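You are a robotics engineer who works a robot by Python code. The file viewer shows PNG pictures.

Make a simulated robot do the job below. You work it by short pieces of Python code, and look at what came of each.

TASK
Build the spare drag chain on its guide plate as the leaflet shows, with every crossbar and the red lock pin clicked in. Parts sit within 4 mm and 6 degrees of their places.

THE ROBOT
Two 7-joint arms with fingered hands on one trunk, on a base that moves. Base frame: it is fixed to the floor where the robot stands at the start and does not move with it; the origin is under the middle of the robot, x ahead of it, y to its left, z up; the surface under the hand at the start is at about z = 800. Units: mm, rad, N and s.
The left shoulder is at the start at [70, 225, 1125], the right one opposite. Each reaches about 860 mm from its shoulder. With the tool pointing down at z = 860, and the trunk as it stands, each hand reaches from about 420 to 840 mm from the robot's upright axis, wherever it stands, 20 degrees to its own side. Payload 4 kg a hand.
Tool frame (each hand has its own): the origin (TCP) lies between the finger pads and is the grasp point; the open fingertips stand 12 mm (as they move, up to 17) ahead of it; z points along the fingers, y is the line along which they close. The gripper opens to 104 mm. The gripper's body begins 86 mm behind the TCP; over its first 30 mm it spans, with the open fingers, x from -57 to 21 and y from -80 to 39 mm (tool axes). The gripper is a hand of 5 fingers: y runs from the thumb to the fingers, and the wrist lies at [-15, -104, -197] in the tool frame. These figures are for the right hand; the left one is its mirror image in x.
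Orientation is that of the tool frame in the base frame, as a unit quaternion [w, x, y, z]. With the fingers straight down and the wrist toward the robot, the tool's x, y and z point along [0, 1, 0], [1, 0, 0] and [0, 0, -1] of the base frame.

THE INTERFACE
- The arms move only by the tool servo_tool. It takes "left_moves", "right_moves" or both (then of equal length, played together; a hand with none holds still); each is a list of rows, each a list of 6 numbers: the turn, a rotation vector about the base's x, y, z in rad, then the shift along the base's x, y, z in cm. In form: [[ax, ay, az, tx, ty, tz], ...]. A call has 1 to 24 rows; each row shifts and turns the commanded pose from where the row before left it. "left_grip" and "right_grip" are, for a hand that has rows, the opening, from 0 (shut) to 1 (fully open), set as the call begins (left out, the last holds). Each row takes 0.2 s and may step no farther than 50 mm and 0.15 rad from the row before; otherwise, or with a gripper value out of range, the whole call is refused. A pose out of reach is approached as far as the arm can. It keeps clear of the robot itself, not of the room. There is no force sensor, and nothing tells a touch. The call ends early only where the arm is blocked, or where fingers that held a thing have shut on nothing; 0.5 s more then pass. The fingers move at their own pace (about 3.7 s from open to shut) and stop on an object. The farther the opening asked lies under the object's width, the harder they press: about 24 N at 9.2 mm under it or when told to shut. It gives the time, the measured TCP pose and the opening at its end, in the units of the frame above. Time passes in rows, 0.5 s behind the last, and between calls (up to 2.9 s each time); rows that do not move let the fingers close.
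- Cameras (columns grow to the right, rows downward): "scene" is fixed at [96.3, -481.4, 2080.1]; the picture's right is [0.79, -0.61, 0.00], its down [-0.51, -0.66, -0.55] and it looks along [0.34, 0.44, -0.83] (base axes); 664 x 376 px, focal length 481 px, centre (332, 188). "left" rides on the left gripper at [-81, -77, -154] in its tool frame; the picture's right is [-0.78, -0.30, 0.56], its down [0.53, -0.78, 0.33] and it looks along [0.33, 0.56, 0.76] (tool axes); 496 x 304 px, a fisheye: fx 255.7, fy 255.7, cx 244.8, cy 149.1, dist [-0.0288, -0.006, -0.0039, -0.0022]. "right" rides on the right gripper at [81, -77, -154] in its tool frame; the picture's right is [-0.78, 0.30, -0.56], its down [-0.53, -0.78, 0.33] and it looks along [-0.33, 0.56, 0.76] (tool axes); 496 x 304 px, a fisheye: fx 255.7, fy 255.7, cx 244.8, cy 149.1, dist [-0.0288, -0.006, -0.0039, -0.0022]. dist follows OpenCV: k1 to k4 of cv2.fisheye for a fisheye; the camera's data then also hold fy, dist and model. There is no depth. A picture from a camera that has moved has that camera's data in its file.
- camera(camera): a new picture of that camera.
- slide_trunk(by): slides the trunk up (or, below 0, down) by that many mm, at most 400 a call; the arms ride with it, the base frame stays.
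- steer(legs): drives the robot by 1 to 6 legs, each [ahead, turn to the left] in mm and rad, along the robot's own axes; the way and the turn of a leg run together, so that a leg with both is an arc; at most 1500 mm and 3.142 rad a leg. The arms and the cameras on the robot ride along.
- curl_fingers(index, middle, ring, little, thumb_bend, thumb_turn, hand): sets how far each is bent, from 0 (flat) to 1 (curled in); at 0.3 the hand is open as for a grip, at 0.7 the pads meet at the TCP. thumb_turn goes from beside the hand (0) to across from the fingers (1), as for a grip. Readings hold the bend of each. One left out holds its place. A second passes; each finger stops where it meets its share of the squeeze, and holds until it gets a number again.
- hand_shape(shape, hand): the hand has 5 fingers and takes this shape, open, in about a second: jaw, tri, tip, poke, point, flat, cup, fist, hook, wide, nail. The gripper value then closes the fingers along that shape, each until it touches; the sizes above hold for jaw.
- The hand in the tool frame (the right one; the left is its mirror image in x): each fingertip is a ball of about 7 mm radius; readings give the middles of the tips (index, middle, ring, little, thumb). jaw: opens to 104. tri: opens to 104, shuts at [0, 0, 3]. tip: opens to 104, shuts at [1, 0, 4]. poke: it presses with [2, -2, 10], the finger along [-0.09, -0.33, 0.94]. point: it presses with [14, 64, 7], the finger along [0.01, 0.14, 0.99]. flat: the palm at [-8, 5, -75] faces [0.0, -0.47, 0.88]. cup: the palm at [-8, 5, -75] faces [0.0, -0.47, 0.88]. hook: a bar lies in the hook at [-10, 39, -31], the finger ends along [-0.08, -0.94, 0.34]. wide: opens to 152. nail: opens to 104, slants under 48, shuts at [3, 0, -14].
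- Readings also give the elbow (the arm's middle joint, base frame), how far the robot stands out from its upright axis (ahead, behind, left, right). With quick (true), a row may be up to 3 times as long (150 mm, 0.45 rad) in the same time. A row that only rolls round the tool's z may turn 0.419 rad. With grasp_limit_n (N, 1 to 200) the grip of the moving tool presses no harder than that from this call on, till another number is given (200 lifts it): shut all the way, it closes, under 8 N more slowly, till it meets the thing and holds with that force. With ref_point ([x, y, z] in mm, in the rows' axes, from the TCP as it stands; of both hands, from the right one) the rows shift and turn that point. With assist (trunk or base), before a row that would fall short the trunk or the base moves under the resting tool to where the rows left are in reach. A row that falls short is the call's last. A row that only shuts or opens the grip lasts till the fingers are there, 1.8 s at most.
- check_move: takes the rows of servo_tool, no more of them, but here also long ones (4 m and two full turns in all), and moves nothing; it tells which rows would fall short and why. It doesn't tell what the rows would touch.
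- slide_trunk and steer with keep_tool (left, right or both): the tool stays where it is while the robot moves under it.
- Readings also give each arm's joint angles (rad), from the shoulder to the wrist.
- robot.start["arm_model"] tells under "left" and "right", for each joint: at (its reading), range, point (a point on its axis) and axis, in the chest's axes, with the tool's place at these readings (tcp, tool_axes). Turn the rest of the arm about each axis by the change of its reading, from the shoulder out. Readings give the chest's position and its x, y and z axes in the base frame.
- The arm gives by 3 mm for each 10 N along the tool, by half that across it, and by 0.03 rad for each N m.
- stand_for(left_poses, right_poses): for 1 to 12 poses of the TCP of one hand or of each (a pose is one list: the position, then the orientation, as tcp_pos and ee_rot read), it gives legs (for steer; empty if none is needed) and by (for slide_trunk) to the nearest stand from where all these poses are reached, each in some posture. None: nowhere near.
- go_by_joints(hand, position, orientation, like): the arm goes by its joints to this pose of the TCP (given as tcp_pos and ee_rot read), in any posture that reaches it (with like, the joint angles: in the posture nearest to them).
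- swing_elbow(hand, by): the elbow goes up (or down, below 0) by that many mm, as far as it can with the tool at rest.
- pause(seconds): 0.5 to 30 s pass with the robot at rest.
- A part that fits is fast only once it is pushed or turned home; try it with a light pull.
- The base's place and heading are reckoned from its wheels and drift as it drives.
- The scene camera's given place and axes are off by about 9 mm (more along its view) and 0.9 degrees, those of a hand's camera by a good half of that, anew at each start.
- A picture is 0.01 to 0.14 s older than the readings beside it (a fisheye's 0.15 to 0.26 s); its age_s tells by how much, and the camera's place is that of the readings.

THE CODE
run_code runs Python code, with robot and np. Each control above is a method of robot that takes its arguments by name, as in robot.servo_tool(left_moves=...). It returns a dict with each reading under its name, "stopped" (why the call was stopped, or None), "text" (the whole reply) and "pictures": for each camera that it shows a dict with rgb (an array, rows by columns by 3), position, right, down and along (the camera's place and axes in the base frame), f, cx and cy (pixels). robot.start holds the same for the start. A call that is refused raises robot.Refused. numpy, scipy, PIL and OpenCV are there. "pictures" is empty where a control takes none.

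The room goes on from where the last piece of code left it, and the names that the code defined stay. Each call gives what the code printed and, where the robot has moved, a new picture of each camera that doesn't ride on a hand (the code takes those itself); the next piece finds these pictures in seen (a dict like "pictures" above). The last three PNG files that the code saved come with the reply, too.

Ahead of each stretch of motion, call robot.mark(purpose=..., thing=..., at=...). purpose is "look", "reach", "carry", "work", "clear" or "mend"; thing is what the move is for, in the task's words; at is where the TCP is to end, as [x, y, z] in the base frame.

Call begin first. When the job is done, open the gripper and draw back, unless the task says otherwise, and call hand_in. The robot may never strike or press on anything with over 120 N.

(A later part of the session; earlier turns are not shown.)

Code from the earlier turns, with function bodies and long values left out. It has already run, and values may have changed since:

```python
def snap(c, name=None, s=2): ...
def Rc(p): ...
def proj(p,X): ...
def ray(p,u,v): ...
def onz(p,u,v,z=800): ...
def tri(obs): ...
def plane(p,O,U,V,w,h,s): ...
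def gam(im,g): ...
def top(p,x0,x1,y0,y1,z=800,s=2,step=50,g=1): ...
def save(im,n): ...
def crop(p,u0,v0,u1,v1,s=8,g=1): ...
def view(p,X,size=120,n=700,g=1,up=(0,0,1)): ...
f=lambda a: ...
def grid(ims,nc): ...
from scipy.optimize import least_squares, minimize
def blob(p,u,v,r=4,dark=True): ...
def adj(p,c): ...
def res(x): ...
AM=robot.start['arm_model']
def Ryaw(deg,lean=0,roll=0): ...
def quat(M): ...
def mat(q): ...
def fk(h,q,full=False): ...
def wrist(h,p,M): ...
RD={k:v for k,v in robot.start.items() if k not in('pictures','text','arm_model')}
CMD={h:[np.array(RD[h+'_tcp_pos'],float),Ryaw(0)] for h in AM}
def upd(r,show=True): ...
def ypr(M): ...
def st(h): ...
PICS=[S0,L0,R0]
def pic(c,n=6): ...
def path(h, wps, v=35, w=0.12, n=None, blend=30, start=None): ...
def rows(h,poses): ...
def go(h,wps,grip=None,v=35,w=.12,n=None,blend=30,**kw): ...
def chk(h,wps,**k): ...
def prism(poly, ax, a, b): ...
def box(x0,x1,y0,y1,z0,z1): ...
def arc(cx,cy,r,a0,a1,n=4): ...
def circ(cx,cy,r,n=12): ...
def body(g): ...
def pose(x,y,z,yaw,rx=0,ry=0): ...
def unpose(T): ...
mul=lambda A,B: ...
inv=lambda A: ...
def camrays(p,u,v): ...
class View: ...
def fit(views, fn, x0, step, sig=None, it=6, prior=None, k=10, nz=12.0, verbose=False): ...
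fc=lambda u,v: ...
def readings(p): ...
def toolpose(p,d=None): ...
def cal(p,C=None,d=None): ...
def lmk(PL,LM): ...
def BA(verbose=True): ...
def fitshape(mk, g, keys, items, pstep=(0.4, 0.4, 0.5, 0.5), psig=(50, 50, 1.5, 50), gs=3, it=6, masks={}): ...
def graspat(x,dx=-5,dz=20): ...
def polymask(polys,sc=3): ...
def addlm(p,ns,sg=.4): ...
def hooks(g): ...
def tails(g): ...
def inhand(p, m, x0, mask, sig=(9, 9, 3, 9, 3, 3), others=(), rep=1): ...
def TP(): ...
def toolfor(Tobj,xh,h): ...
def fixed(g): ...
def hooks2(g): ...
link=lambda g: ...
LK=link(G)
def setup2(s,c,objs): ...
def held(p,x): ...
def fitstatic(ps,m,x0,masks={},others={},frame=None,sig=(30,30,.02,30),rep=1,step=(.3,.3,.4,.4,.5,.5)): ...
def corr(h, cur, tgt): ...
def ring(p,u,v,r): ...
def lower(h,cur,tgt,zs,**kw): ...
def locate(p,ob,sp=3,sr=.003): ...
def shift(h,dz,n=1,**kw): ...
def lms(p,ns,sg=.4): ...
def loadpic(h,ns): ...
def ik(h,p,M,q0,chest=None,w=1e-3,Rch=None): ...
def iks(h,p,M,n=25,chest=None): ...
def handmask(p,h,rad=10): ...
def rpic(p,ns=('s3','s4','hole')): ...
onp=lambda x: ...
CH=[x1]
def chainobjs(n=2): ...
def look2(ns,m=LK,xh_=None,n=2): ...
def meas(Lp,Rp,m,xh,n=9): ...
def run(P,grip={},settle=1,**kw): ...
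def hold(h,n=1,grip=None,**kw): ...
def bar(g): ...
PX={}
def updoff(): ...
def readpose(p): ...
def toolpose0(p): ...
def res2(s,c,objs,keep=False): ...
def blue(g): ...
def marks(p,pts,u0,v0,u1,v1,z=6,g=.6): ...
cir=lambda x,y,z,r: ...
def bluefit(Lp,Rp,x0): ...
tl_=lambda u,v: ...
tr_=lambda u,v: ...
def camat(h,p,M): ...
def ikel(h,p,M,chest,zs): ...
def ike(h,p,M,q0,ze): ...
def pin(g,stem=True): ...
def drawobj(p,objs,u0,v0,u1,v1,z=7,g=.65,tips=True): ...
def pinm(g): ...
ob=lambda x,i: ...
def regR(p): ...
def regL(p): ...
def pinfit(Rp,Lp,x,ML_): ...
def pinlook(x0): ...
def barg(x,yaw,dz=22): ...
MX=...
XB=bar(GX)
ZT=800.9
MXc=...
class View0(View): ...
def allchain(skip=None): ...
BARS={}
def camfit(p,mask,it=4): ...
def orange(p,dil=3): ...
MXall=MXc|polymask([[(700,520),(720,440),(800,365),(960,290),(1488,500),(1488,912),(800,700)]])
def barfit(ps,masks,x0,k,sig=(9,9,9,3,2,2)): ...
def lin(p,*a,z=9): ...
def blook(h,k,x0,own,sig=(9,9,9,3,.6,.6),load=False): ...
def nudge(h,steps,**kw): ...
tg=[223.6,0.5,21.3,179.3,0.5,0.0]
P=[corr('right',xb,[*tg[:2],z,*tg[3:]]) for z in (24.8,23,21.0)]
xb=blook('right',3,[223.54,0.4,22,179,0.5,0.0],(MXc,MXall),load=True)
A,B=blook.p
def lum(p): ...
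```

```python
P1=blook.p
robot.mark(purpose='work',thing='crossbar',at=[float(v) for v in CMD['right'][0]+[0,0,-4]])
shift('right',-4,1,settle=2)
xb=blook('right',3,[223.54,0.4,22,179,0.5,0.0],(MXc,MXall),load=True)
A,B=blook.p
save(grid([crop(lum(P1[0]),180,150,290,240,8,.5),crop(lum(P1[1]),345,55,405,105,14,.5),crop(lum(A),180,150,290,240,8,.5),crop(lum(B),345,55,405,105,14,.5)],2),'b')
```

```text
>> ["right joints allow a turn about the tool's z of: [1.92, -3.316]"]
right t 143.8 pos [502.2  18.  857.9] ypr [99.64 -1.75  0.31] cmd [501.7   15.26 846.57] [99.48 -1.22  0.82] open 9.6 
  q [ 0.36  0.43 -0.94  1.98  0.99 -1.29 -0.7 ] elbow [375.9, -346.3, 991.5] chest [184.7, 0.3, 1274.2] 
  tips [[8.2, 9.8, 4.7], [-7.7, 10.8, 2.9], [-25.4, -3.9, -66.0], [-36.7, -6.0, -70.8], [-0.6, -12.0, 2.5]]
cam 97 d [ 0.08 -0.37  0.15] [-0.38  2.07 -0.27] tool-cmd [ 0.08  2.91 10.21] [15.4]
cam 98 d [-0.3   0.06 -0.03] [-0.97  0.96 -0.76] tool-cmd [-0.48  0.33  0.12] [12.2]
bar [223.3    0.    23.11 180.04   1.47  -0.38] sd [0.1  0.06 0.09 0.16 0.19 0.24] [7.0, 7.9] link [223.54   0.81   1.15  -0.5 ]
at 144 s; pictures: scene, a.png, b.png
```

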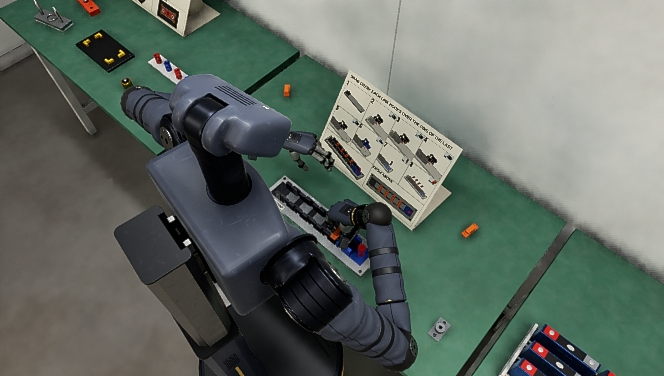

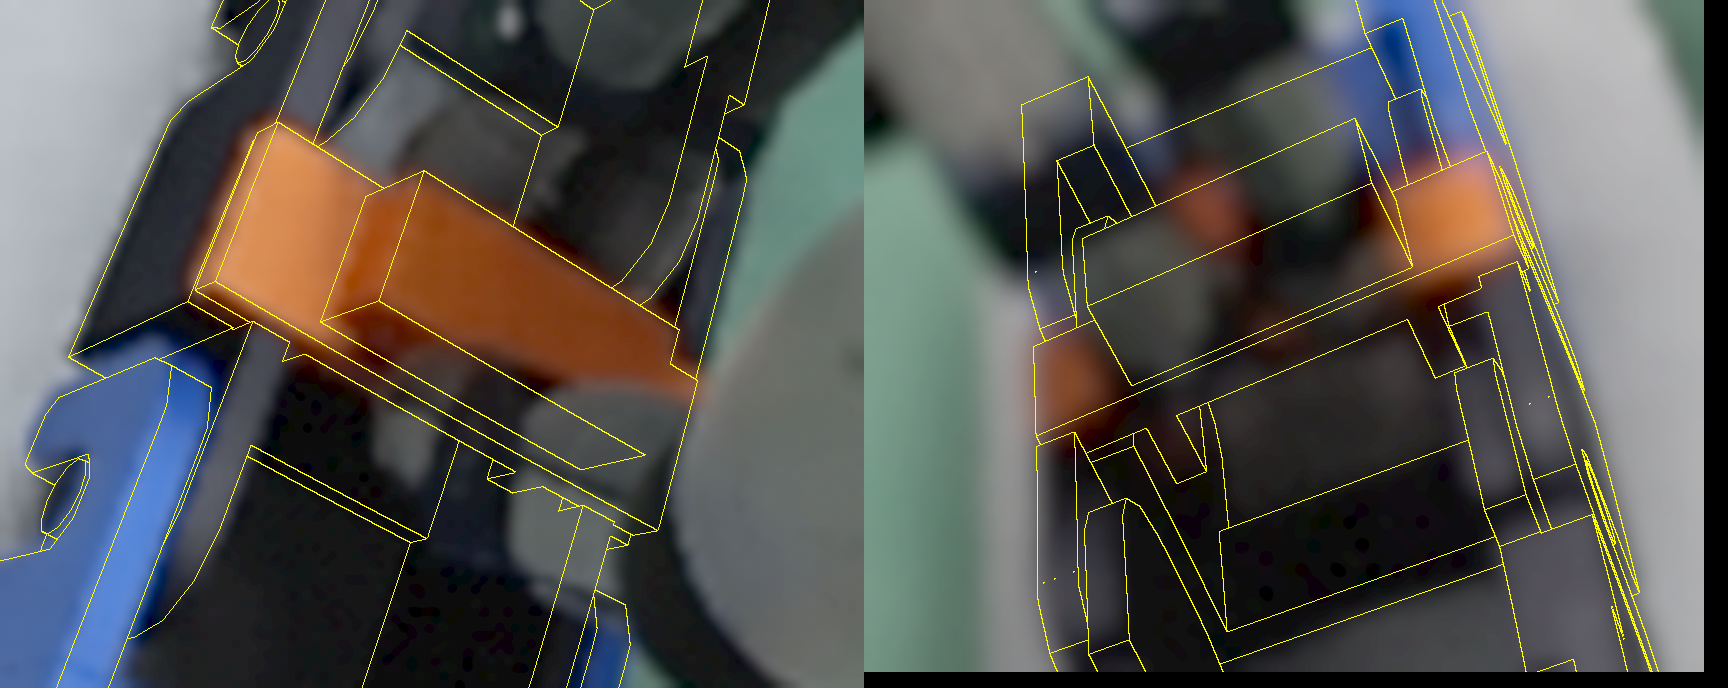

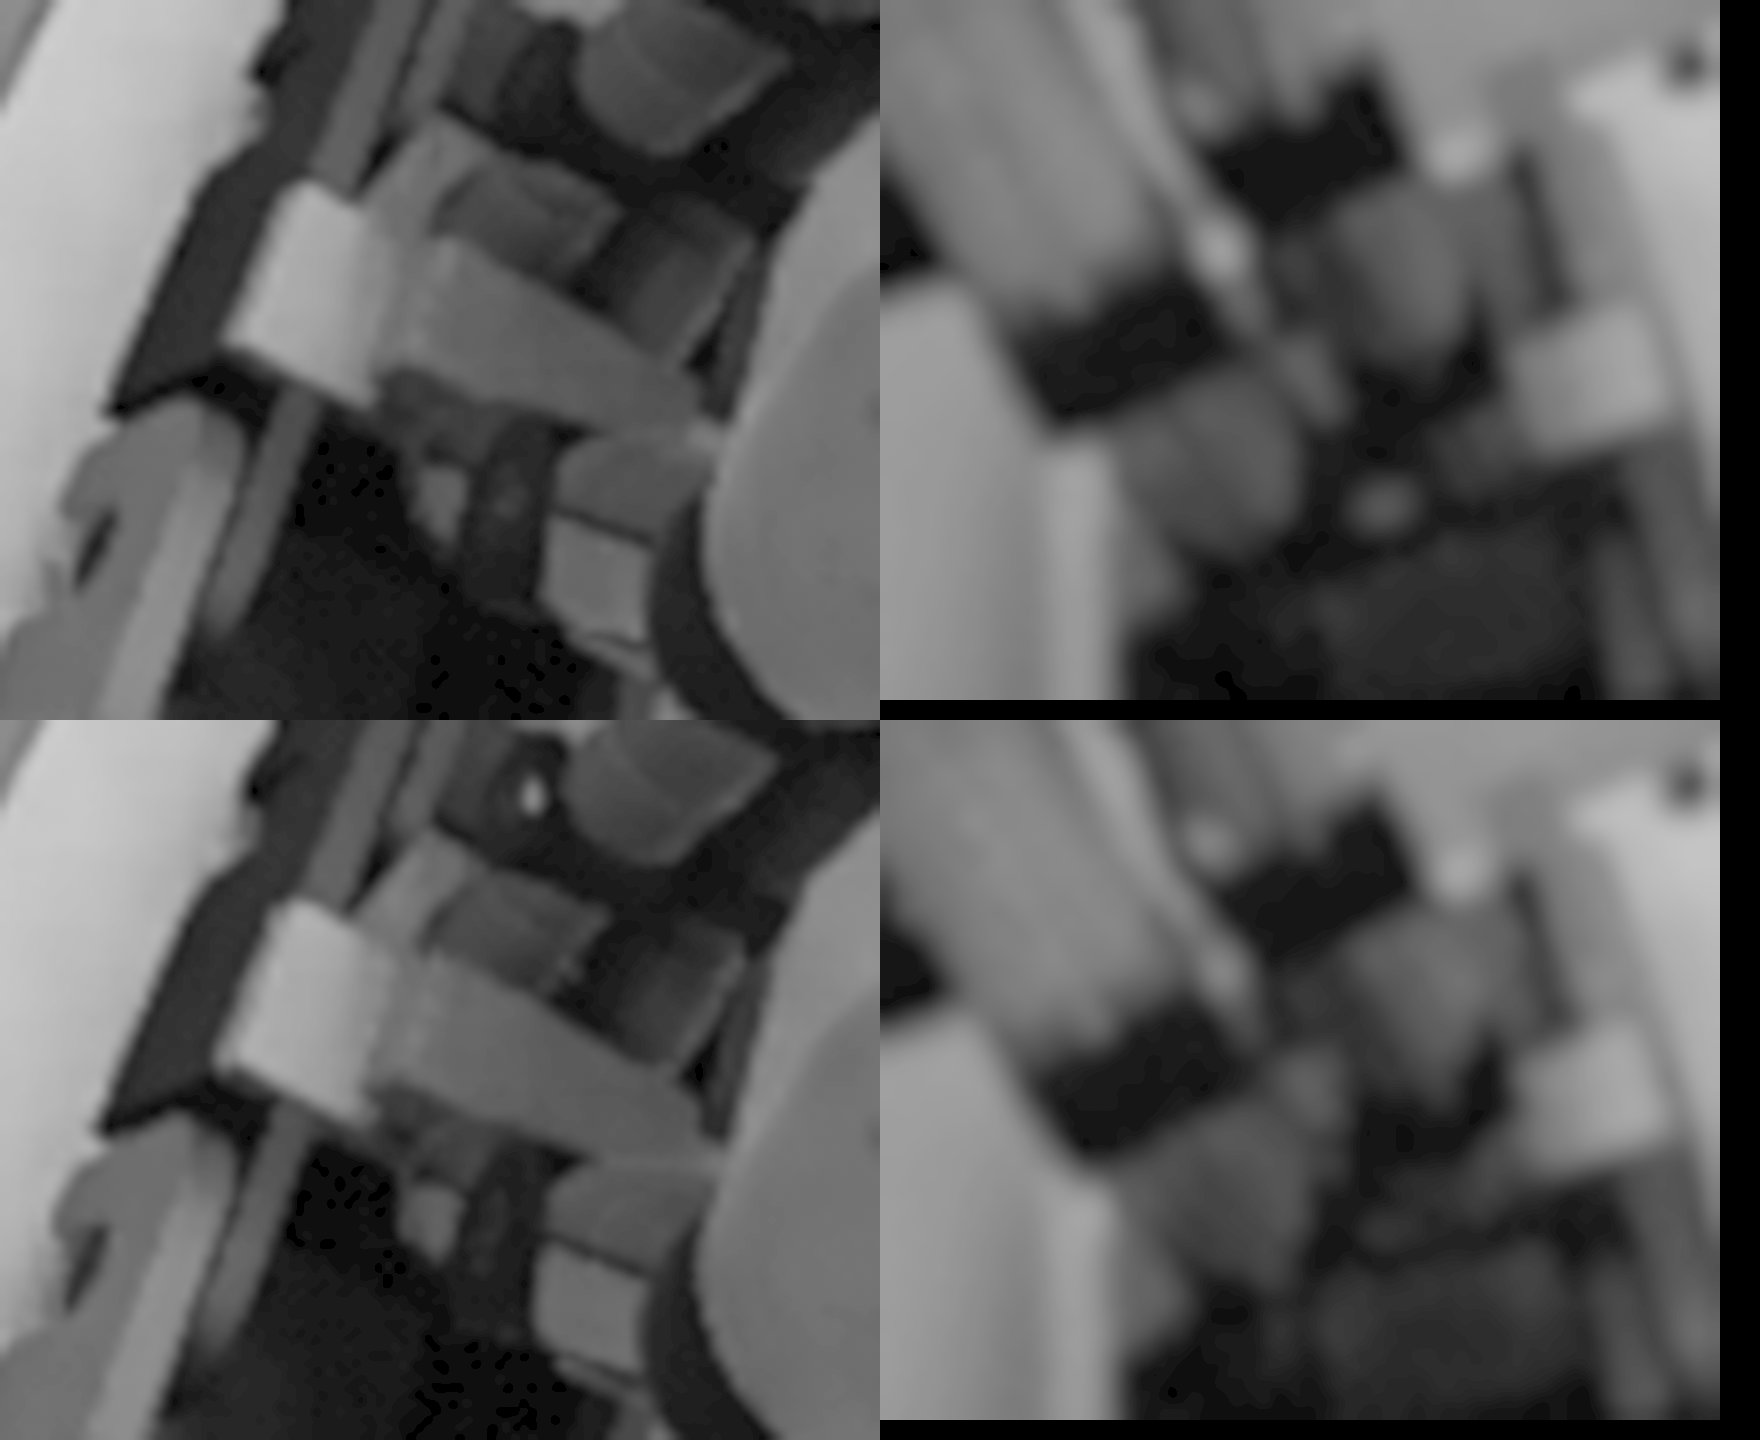

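```python
P1=blook.p
robot.mark(purpose='work',thing='crossbar',at=[501.7,15.3,862.5])
nudge('right',[(0,0,7),(0,0,12),(0,0,16)],settle=2)
xb2=blook('right',3,[223.54,0.4,25,179,0.5,0.0],(MXc,MXall),load=True)
A,B=blook.p
save(grid([crop(lum(P1[0]),170,140,290,250,7,.5),crop(lum(P1[1]),345,55,415,125,11,.5),crop(lum(A),170,140,290,250,7,.5),crop(lum(B),345,55,415,125,11,.5)],2),'b')
```

```text
>> ["right joints allow a turn about the tool's z of: [1.92, -3.316]"]
right t 144.9 pos [503.1  15.2 862.9] ypr [99.75 -1.33  0.81] cmd [501.7   15.26 862.57] [99.48 -1.22  0.82] open 8.9 
  q [ 0.37  0.43 -0.94  2.    1.   -1.31 -0.68] elbow [376.7, -350.6, 995.3] chest [186.7, 0.6, 1274.7] 
  tips [[8.6, 10.4, 3.7], [-6.9, 12.1, 3.3], [-25.4, -3.9, -66.0], [-36.7, -6.0, -70.8], [-0.4, -12.9, 3.3]]
cam 99 d [-0.18 -0.23  0.06] [-1.84  1.58 -0.09] tool-cmd [-0.27  0.62 -0.64] [15.9]
cam 100 d [-0.36  0.03  0.19] [-0.08  1.39 -0.68] tool-cmd [0.41 0.76 0.21] [12.5]
bar [224.88  -0.39  26.   179.93   0.94  -0.57] sd [0.09 0.05 0.07 0.15 0.17 0.24] [7.0, 6.4] link [223.54   0.81   1.15  -0.5 ]
at 145 s; pictures: scene, a.png, b.png
```

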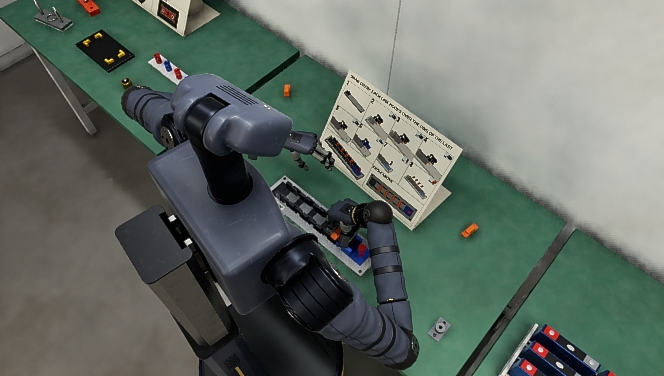

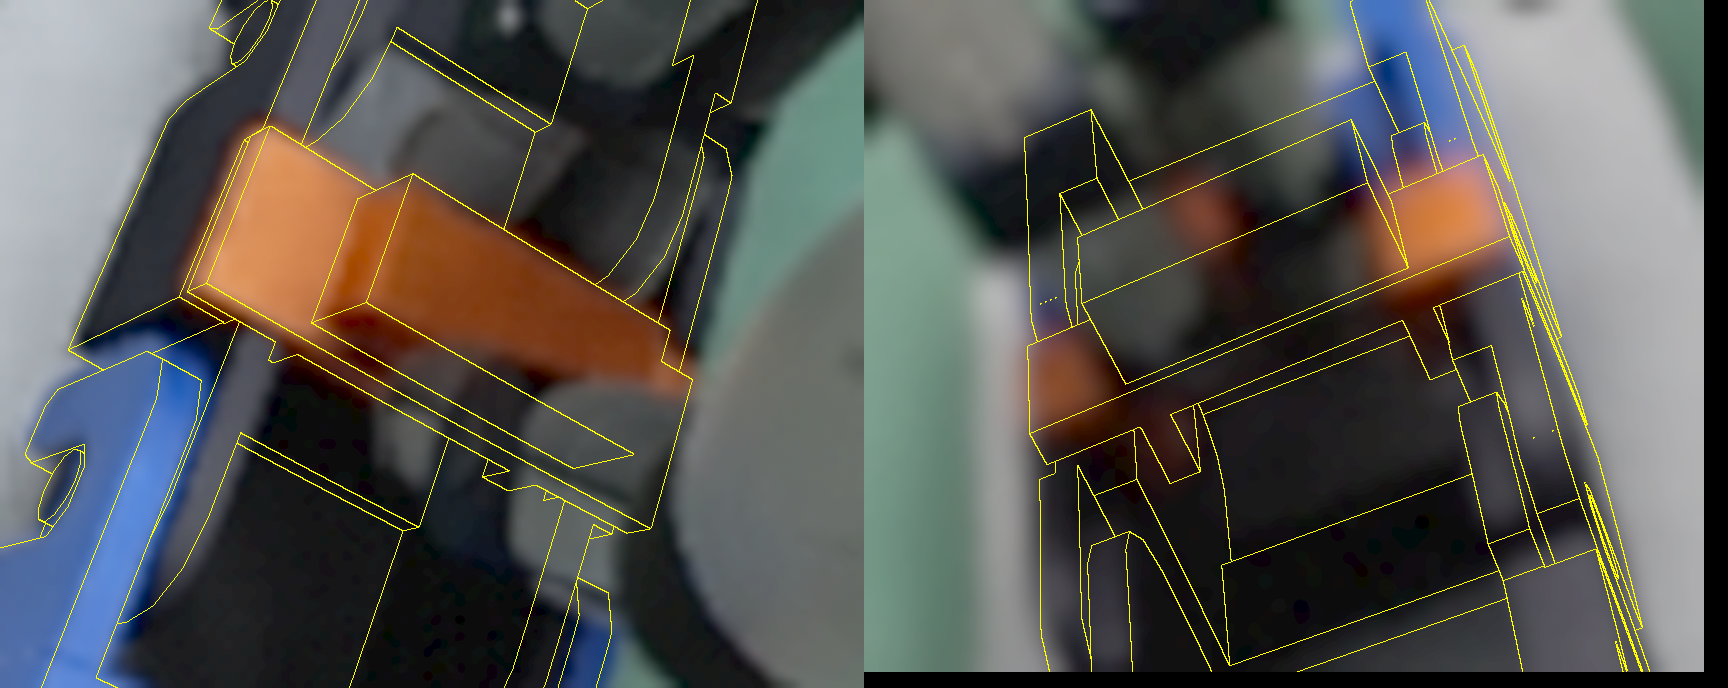

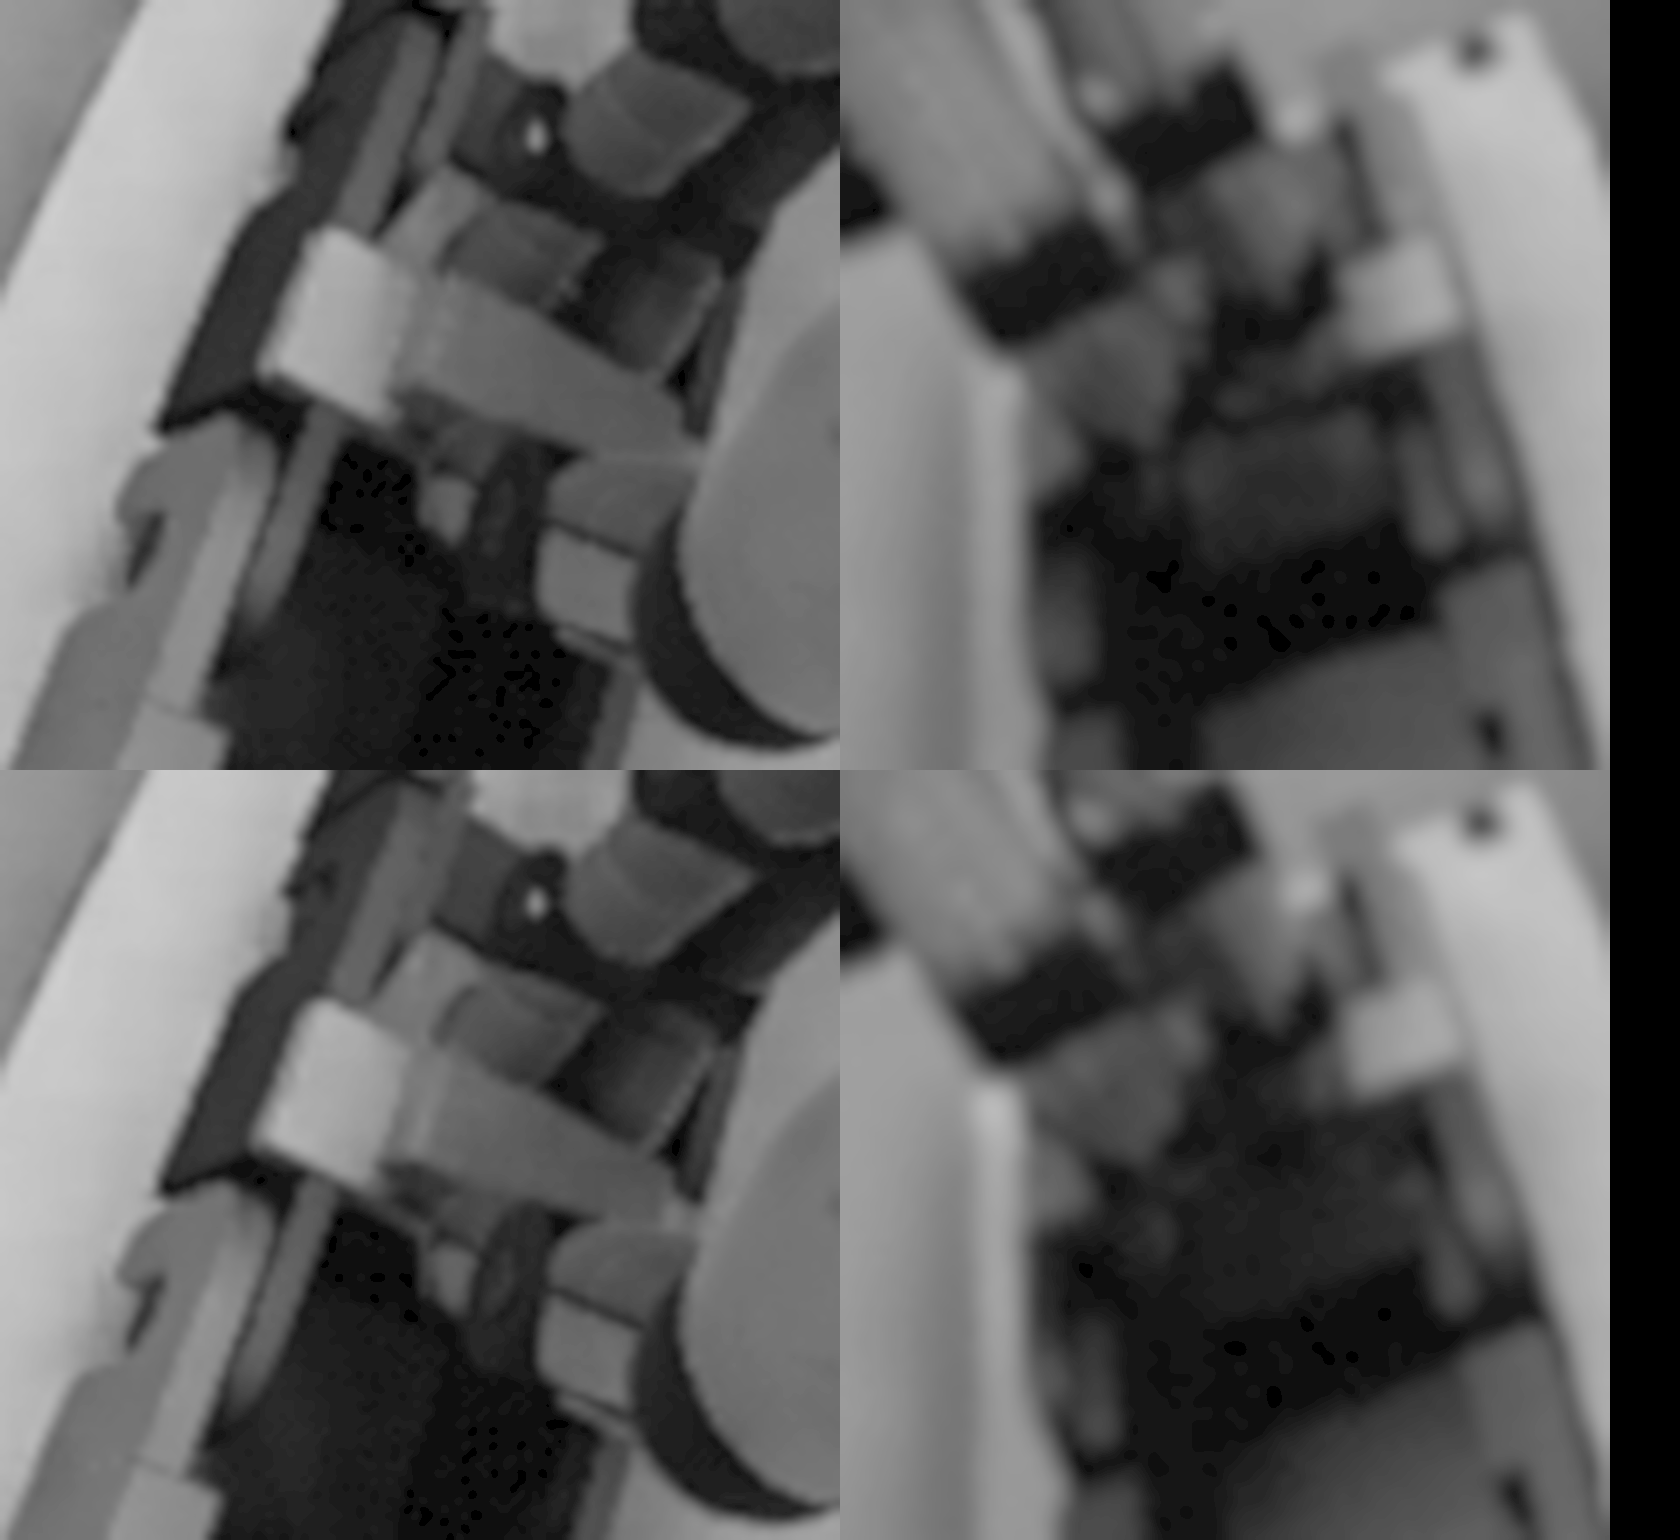

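```python
def linkfit(ps,masks,k,xbar,x0=None):
    al=allchain(skip=k); cs=[cal(p) for p in ps]; x0=np.array([*CH[k],0,0][:6] if x0 is None else x0,float); x=x0.copy()
    ob=lambda x,i:[(LK,onp(x)),(XB,onp(xbar))]+al
    for rep in range(2):
        vs=[View(p,ob(x,i)[:1],mask=m,cell=10,band=4) for i,(p,m) in enumerate(zip(ps,masks))]; x=fit(vs,lambda x,i:(cs[i],ob(x,i)),x,[.3,.3,.3,.6,.8,1],sig=(3,3,5,2,3,5),prior=x0,k=16)
    print('link',x,'sd',fit.sd,fit.rms,'bar in link',mul(inv(pose(*x)),pose(*xbar))[0])
    ims=[]
    for p,c in zip(ps,cs):
        u,v=proj(c,onp(x)[0]+[0,0,20]).round().astype(int); w=int(60*p['f']/np.linalg.norm(onp(x)[0]-c['position'])); z=int(450/w); a=(max(u-w,0),max(v-int(w*.8),0),min(u+w,496),min(v+int(w*.8),304))
        ims.append(drawobj(p,ob(x,0),*a,z,.55))
    linkfit.im=grid(ims,2); return x
xl0=linkfit(P1,[MXc,handmask(P1[1],'right',8)],3,xb); i0=linkfit.im
xl1=linkfit(blook.p,[MXc,handmask(B,'right',8)],3,xb2,[224,.5,2.5,-.5,0,1]); save(grid([i0,linkfit.im],1),'a')
```

```text
link [223.66   0.45   0.8   -0.24  -1.17  -0.91] sd [0.11 0.06 0.15 0.1  0.15 0.24] [14.8, 6.9] bar in link [ 0.   -0.91 22.3 ]
link [223.26   0.07   2.62   0.44  -1.25   1.64] sd [0.11 0.06 0.15 0.1  0.16 0.25] [15.8, 8.2] bar in link [ 0.95 -0.98 23.4 ]
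at 145 s; pictures: a.png
```

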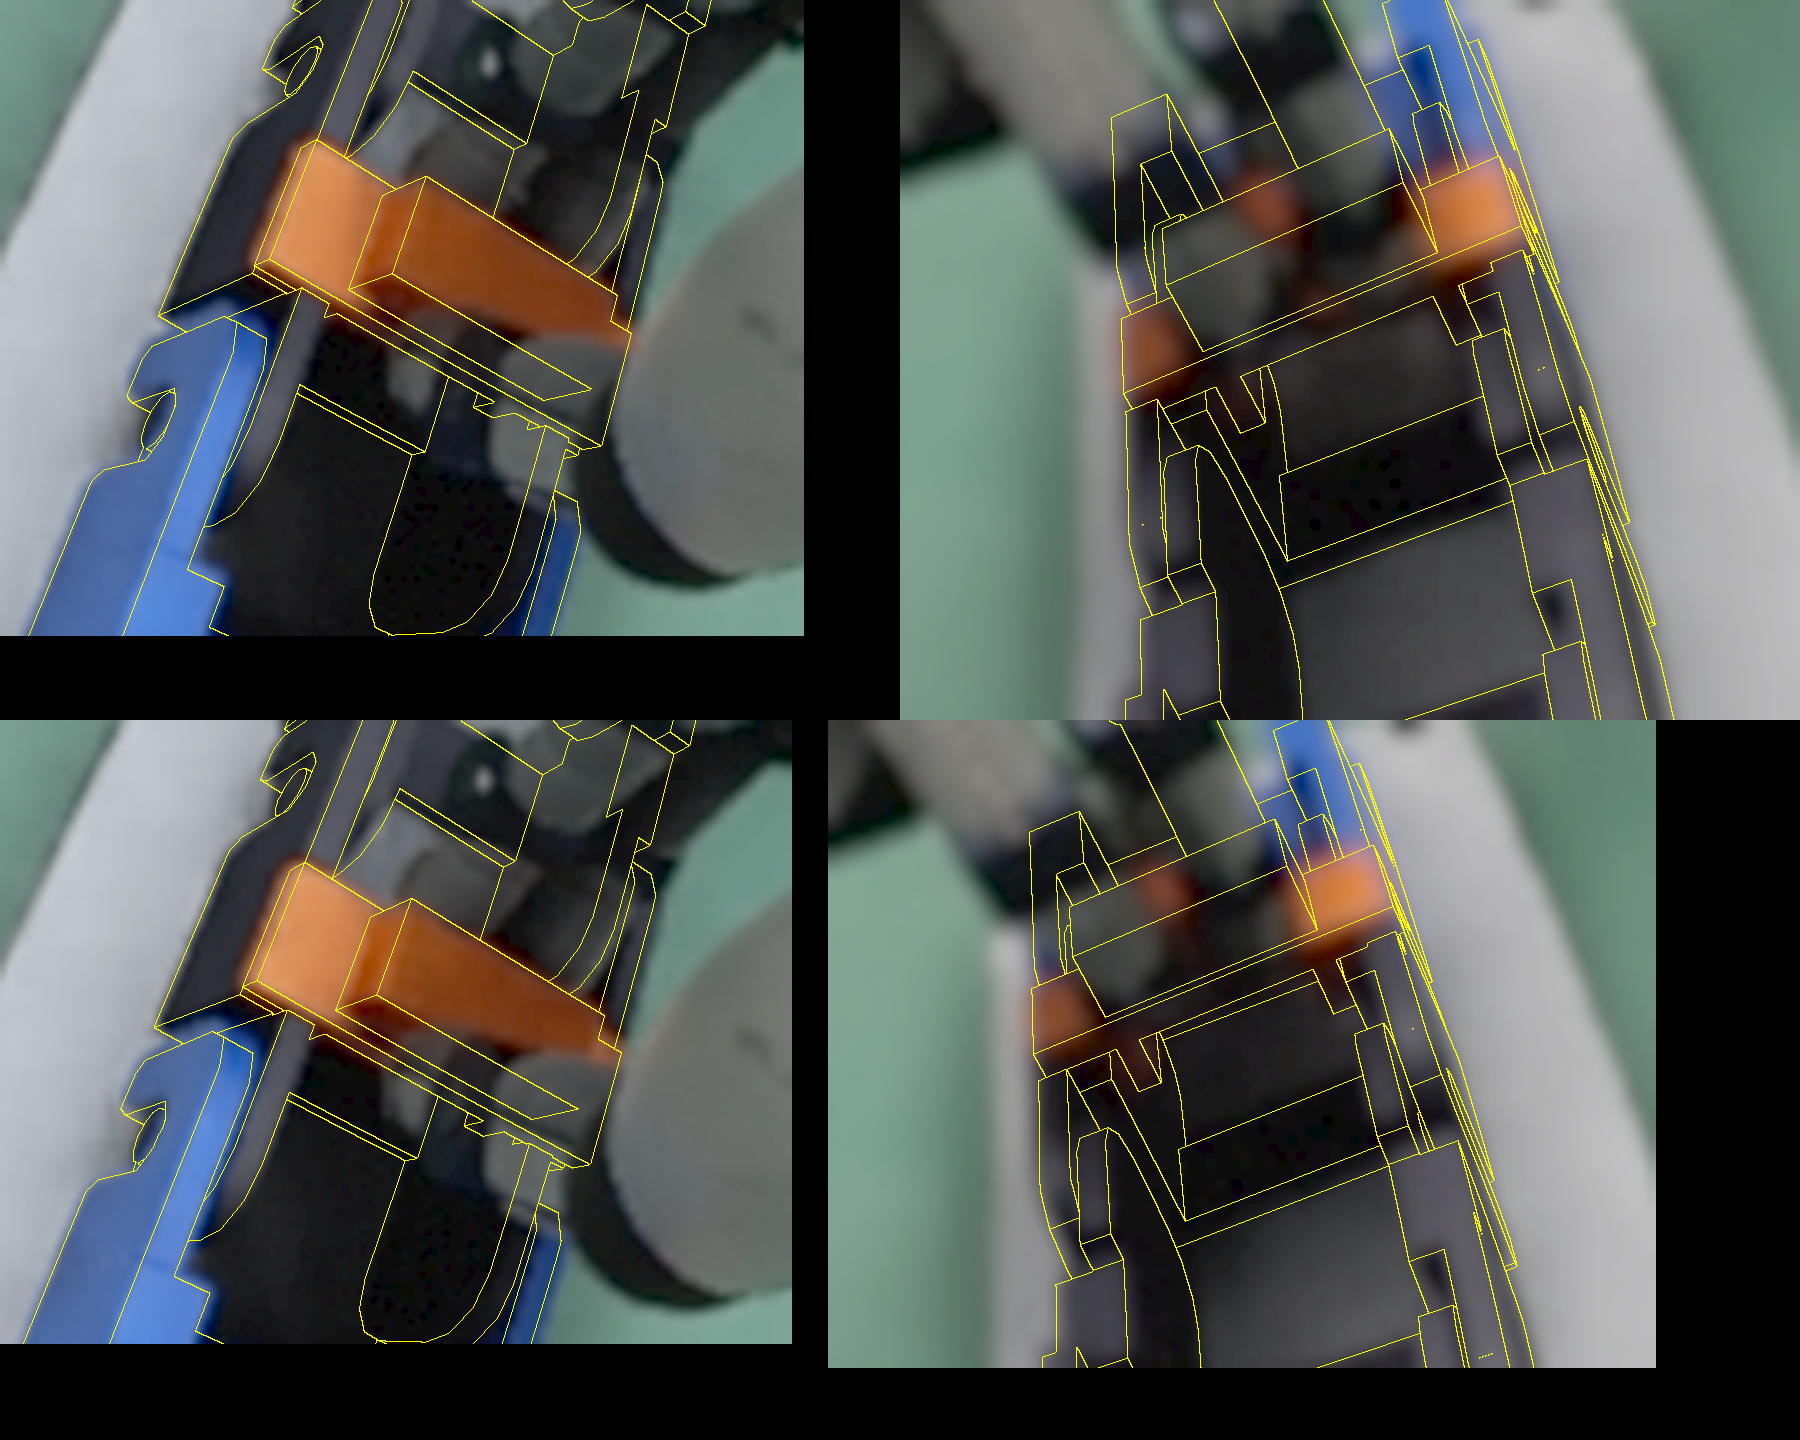

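```python
from scipy.ndimage import map_coordinates
def L(p): return (p['rgb'].astype(float)@[.299,.587,.114])
def match(p,q,u,v,r=4,g0=(0,0)):
    a=np.sqrt(L(p));b=np.sqrt(L(q)); yy,xx=np.mgrid[-r:r+1,-r:r+1]; t=map_coordinates(a,[yy+v,xx+u],order=3); t=t-t.mean(); t/=np.linalg.norm(t)
    import scipy.ndimage as nd; bs=nd.spline_filter(b)
    def c(d):
        s=map_coordinates(bs,[yy+v+d[1],xx+u+d[0]],order=3,prefilter=False); s=s-s.mean(); return 1-(s*t).sum()/np.linalg.norm(s)
    best=min(((c((i+g0[0],j+g0[1])),i+g0[0],j+g0[1]) for i in np.arange(-3,3.1,.5) for j in np.arange(-3,3.1,.5)))
    o=minimize(c,best[1:],method='Nelder-Mead'); return o.x.round(2),round(1-o.fun,3)
FR={'barA':(217,173),'barB':(207,192),'lkbotcorner':(193,200),'sidetip':(229,145),'cheekend':(208,228),'floorcorner':(233.6,165),'botleft':(205.7,170.7)}
for k,(u,v) in FR.items(): print(k,match(PICS[97],PICS[93],u,v),match(PICS[97],PICS[99],u,v),match(PICS[97],PICS[91],u,v))
FL={'bar':(396,82.3,6),'sidetip':(404,101,3),'cheek3':(399.5,104,3),'hole':(402.5,59.7,4)}
for k,(u,v,r) in FL.items(): print(k,match(PICS[98],PICS[94],u,v,r),match(PICS[98],PICS[100],u,v,r,(0,-1.5)),match(PICS[98],PICS[92],u,v,r,(0,-1.5)))
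save(grid([crop(lum(PICS[i]),380,65,415,115,12,.5) for i in (92,94,98,100)]+[crop(lum(PICS[i]),185,138,245,235,7,.5) for i in (91,93,97,99)],4),'a')
```

```text
barA (array([0.29, 0.2 ]), np.float64(0.992)) (array([-1.11,  0.41]), np.float64(0.996)) (array([-0.06,  0.43]), np.float64(0.984))
barB (array([ 0.31, -0.15]), np.float64(0.994)) (array([-0.88,  0.38]), np.float64(0.993)) (array([0.16, 0.6 ]), np.float64(0.985))
lkbotcorner (array([0.51, 0.02]), np.float64(0.995)) (array([ 0.19, -1.06]), np.float64(0.993)) (array([-0.28,  0.5 ]), np.float64(0.996))
sidetip (array([0.07, 0.63]), np.float64(0.988)) (array([-0.73,  0.21]), np.float64(0.831)) (array([-2.07,  1.73]), np.float64(0.982))
cheekend (array([-0.19, -0.34]), np.float64(0.994)) (array([-1.38,  0.48]), np.float64(0.984)) (array([-1.7 , -0.45]), np.float64(0.977))
floorcorner (array([0.23, 0.22]), np.float64(0.994)) (array([-2.21, -0.89]), np.float64(0.973)) (array([-1.66,  0.37]), np.float64(0.983))
botleft (array([0.18, 0.7 ]), np.float64(0.997)) (array([-0.5 , -0.51]), np.float64(0.996)) (array([-0.51,  1.19]), np.float64(0.992))
bar (array([0.03, 0.03]), np.float64(0.992)) (array([-0.18, -2.96]), np.float64(0.979)) (array([-0.35, -2.57]), np.float64(0.984))
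sidetip (array([ 0.13, -0.02]), np.float64(0.995)) (array([ 0.11, -4.33]), np.float64(0.945)) (array([ 0.61, -0.29]), np.float64(0.991))
cheek3 (array([0.17, 0.02]), np.float64(0.997)) (array([ 1.55, -0.75]), np.float64(0.951)) (array([ 0.66, -0.18]), np.float64(0.998))
hole (array([0.12, 0.06]), np.float64(0.999)) (array([0.53, 0.15]), np.float64(0.998)) (array([ 0.35, -0.09]), np.float64(0.999))
at 145 s; pictures: a.png
```

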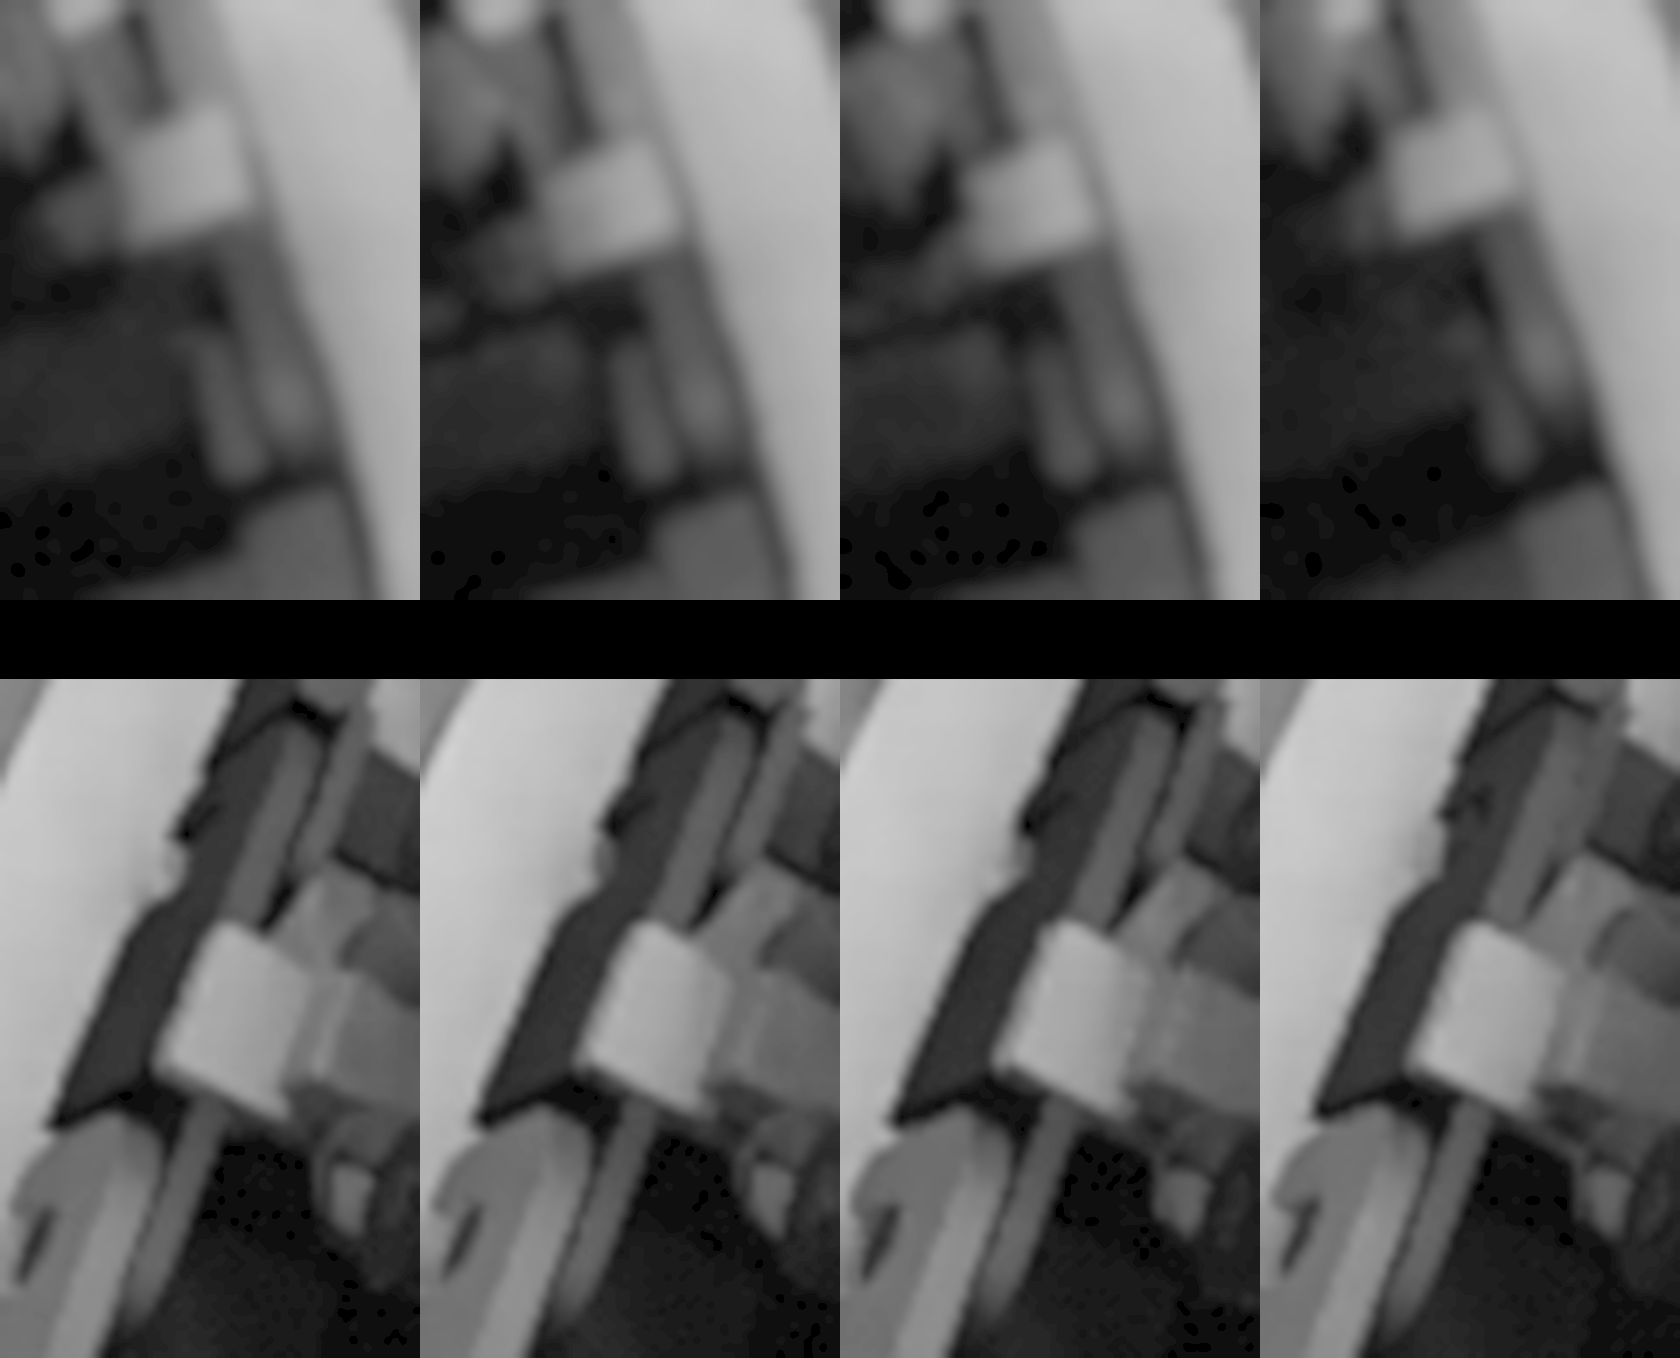

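```python
robot.mark(purpose='work',thing='crossbar',at=[501.7,15.3,856.5])
nudge('right',[(0,0,-3),(0,0,-6)],settle=1)
robot.mark(purpose='clear',thing='crossbar',at=[501.7,15.3,858])
run({'right':[(CMD['right'][0]+[0,0,1.5],CMD['right'][1])]*4},{'right':0.3},settle=1)
xb4=blook('right',3,[223.54,0.4,22.5,179.5,0.5,0.0],(MX,MXall|MX))
print(PX)
```

```text
>> ["right joints allow a turn about the tool's z of: [1.92, -3.316]"]
right t 145.8 pos [501.   17.4 859.7] ypr [99.75 -1.33  0.81] cmd [501.7   15.26 856.57] [99.48 -1.22  0.82] open 9.0 
  q [ 0.37  0.43 -0.94  1.99  1.   -1.3  -0.68] elbow [379.3, -346.1, 993.0] chest [186.5, 0.8, 1274.9] 
  tips [[8.6, 10.4, 3.7], [-6.9, 12.1, 3.3], [-25.4, -3.9, -66.0], [-36.7, -6.0, -70.8], [0.6, -11.8, 2.4]]
>> ["right joints allow a turn about the tool's z of: [1.92, -3.316]"]
right t 147.2 pos [500.2  16.8 858.8] ypr [99.63 -1.22  0.82] cmd [501.7   15.26 858.07] [99.48 -1.22  0.82] open 31.9 
  q [ 0.37  0.44 -0.94  1.99  1.   -1.31 -0.68] elbow [378.6, -345.3, 994.5] chest [186.5, 0.9, 1274.8] 
  tips [[9.2, 22.9, 3.6], [-8.1, 22.6, 5.4], [-25.0, -6.7, -57.2], [-37.3, -8.0, -63.5], [-0.4, -24.5, 2.6]]
cam 101 d [-0.24  0.03 -0.03] [-0.36  1.36  0.33] tool-cmd [-0.96  1.66  0.32] [15.1]
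cam 102 d [-0.36  0.04  0.25] [-0.22  1.88 -0.94] tool-cmd [ 0.27  1.24 -0.06] [12.1]
bar [223.82  -0.06  23.34 179.93   1.15   1.25] sd [0.08 0.05 0.08 0.13 0.18 0.23] [7.7, 7.9] link [223.54   0.81   1.15  -0.5 ]
{'X1': array([349.3 , 260.95, 798.57,  36.6 ]), 'X3': array([ 826.67, -202.67,  800.76,  -89.18]), 'X2': array([721.37, 596.17, 800.68, -37.79]), 'X4': array([ 433.92, -243.23,  800.28,  -54.54])}
at 147 s; pictures: scene, a.png
```

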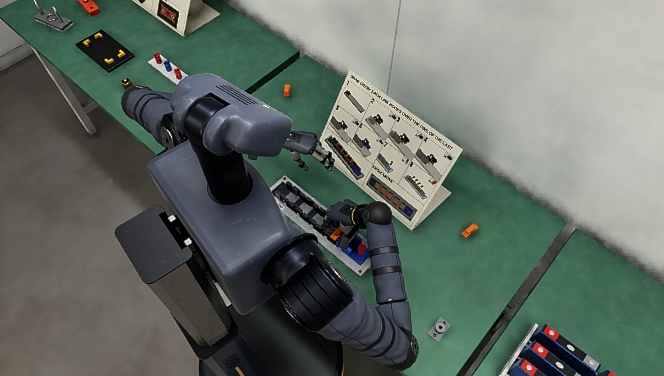

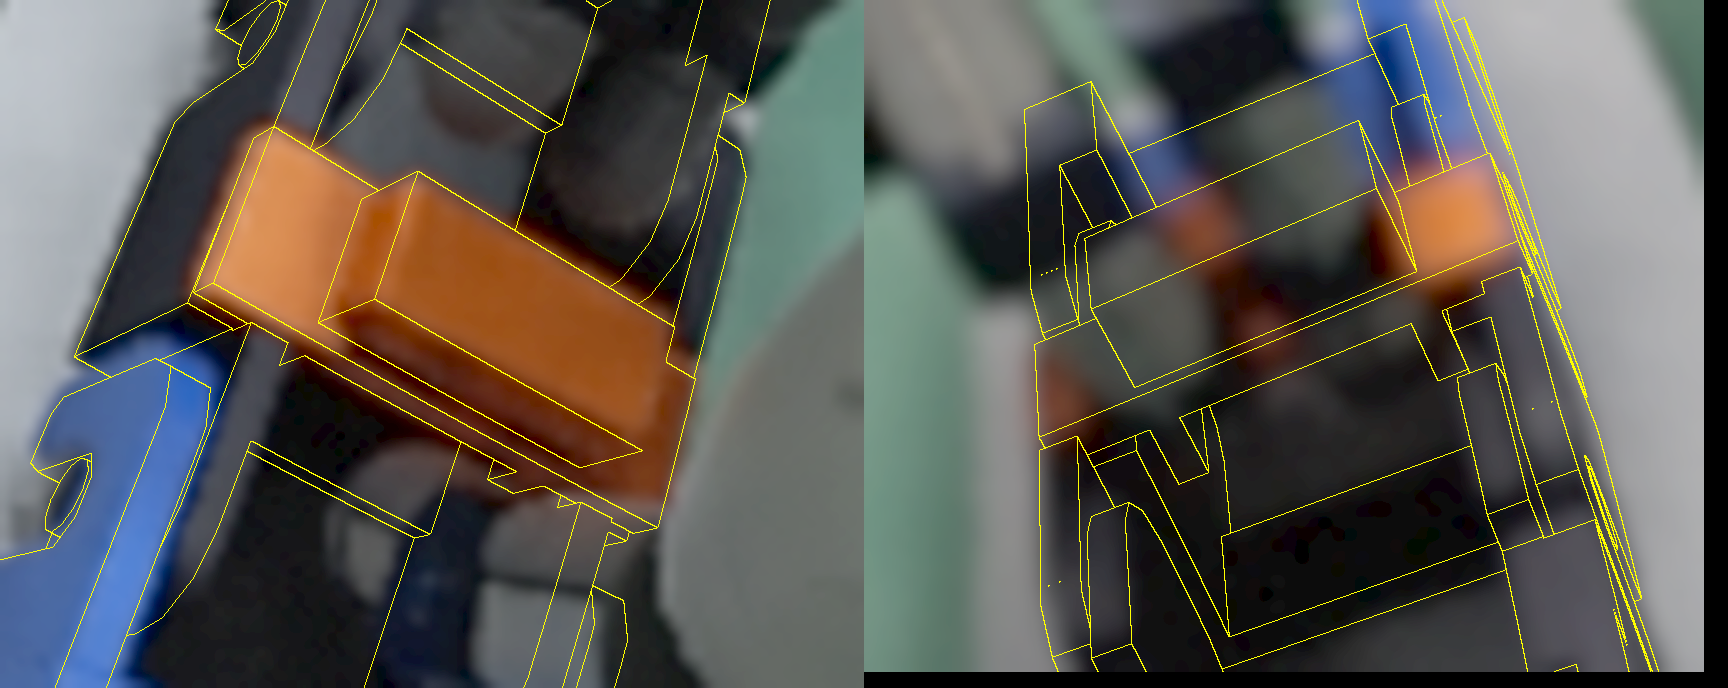

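```python
BARS[3]=[223.7,0.1,23.0,179.9,1.0,0.3]
print(match(PICS[98],PICS[102],404,101,3),match(PICS[98],PICS[102],396,82.3,6),match(PICS[98],PICS[102],402.5,59.7,4))
gR=(np.array([827.2,-203,ZT+22+30+150]),Ryaw(90.7)); gL=(np.array([721.6,596.3,ZT+22+30+150]),Ryaw(-38))
pr=CMD['right'][0]
WR=[(pr+[0,0,50],None),([590,-170,975],Ryaw(95)),gR]
WL=[([575,400,975],Ryaw(-45,-12)),gL]
chk('right',WR); chk('left',WL)
ch=np.array(RD['chest position'])
for h,g in(('right',gR),('left',gL)):
    print(h,wrist(h,*g)); ikel(h,*g,ch,[1100,1150,1200])
print(AM['left']['range'])
q=np.array(RD['left joints'] if 'left joints' in RD else [-0.3,1.14,-0.34,2.06,-1.03,0.33,1.76])
for p,M in path('left',WL):
    q,e=ik('left',p,M,q); print(p,q,round(e,4),fk('left',q,True)[2][3]+ch)
```

```text
(array([ 0.87, -0.43]), np.float64(0.935)) (array([ 0.99, -0.79]), np.float64(0.959)) (array([ 0.38, -0.01]), np.float64(0.998))
every row is in reach
right fingertips at the last pose, as now bent (base frame): [[818.0, -179.0, 1000.0], [835.0, -180.0, 1000.0], [852.0, -208.0, 1062.0], [864.0, -209.0, 1068.0], [828.0, -226.0, 1001.0]]
every row is in reach
left fingertips at the last pose, as now bent (base frame): [[752.0, 564.0, 1000.0], [762.0, 578.0, 1000.0], [733.0, 622.0, 1060.0], [739.0, 631.0, 1066.0], [688.0, 625.0, 1001.0]]
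right [ 843.47 -306.81 1199.9 ]
   ez 1100
   ez 1150
   ez 1200
left [ 648.88  672.15 1199.9 ]
   ez 1100
   ez 1150
   ez 1200
[[-1.15192, 2.96706], [-0.40143, 2.56563], [-2.56563, 2.56563], [0.03491, 2.51327], [-2.86234, 2.86234], [-2.00713, 2.00713], [-3.00197, 3.00197]]
[570.36 219.03 905.4 ] [-0.36  1.17 -0.27  2.06 -0.99  0.34  1.75] 0.0 [ 226.91  527.83 1143.94]
[571.04 245.54 915.59] [-0.47  1.25 -0.16  2.07 -0.93  0.34  1.76] 0.0 [ 226.15  538.13 1171.09]
[571.84 276.73 927.59] [-0.66  1.31  0.07  2.07 -0.9   0.36  1.8 ] 0.0 [ 221.7   545.31 1197.74]
[572.64 307.91 939.58] [-0.85  1.31  0.33  2.06 -0.98  0.45  1.92] 0.0 [ 208.78  545.98 1208.12]
[573.44 339.1  951.58] [-0.95  1.27  0.52  2.04 -1.06  0.55  2.03] 0.0 [ 195.72  544.23 1210.36]
[574.24 370.28 963.57] [-1.    1.25  0.65  2.01 -1.11  0.66  2.1 ] 0.0 [ 186.84  542.61 1211.31]
[579.86 400.34 973.5 ] [-1.01  1.26  0.73  1.96 -1.14  0.74  2.15] 0.0 [ 188.27  543.59 1214.77]
[595.89 427.98 978.98] [-0.98  1.31  0.74  1.86 -1.09  0.78  2.13] 0.0 [ 204.46  548.   1222.63]
[615.85 454.69 982.77] [-0.96  1.39  0.71  1.74 -1.02  0.81  2.09] 0.0 [ 227.6   552.77 1236.2 ]
[635.8  481.41 986.57] [-0.95  1.49  0.68  1.61 -0.93  0.82  2.03] 0.0 [ 253.26  555.61 1253.66]
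[655.75 508.13 990.37] [-0.98  1.59  0.66  1.47 -0.81  0.83  1.96] 0.0 [ 281.83  555.31 1273.07]
[675.71 534.85 994.17] [-1.05  1.7   0.67  1.32 -0.68  0.86  1.87] 0.0 [ 312.58  551.17 1288.93]
[695.66 561.57 997.96] [-1.13  1.81  0.67  1.14 -0.54  0.91  1.79] 0.0 [ 346.    542.92 1299.87]
[ 712.62  584.28 1001.19] [-1.13  1.96  0.48  0.97 -0.27  0.95  1.66] 0.0 [ 385.28  527.28 1316.27]
[ 721.6  596.3 1002.9] [-1.13  2.1   0.23  0.85  0.06  1.    1.52] 0.0 [ 418.69  508.4  1329.71]
at 147 s; pictures: scene
```

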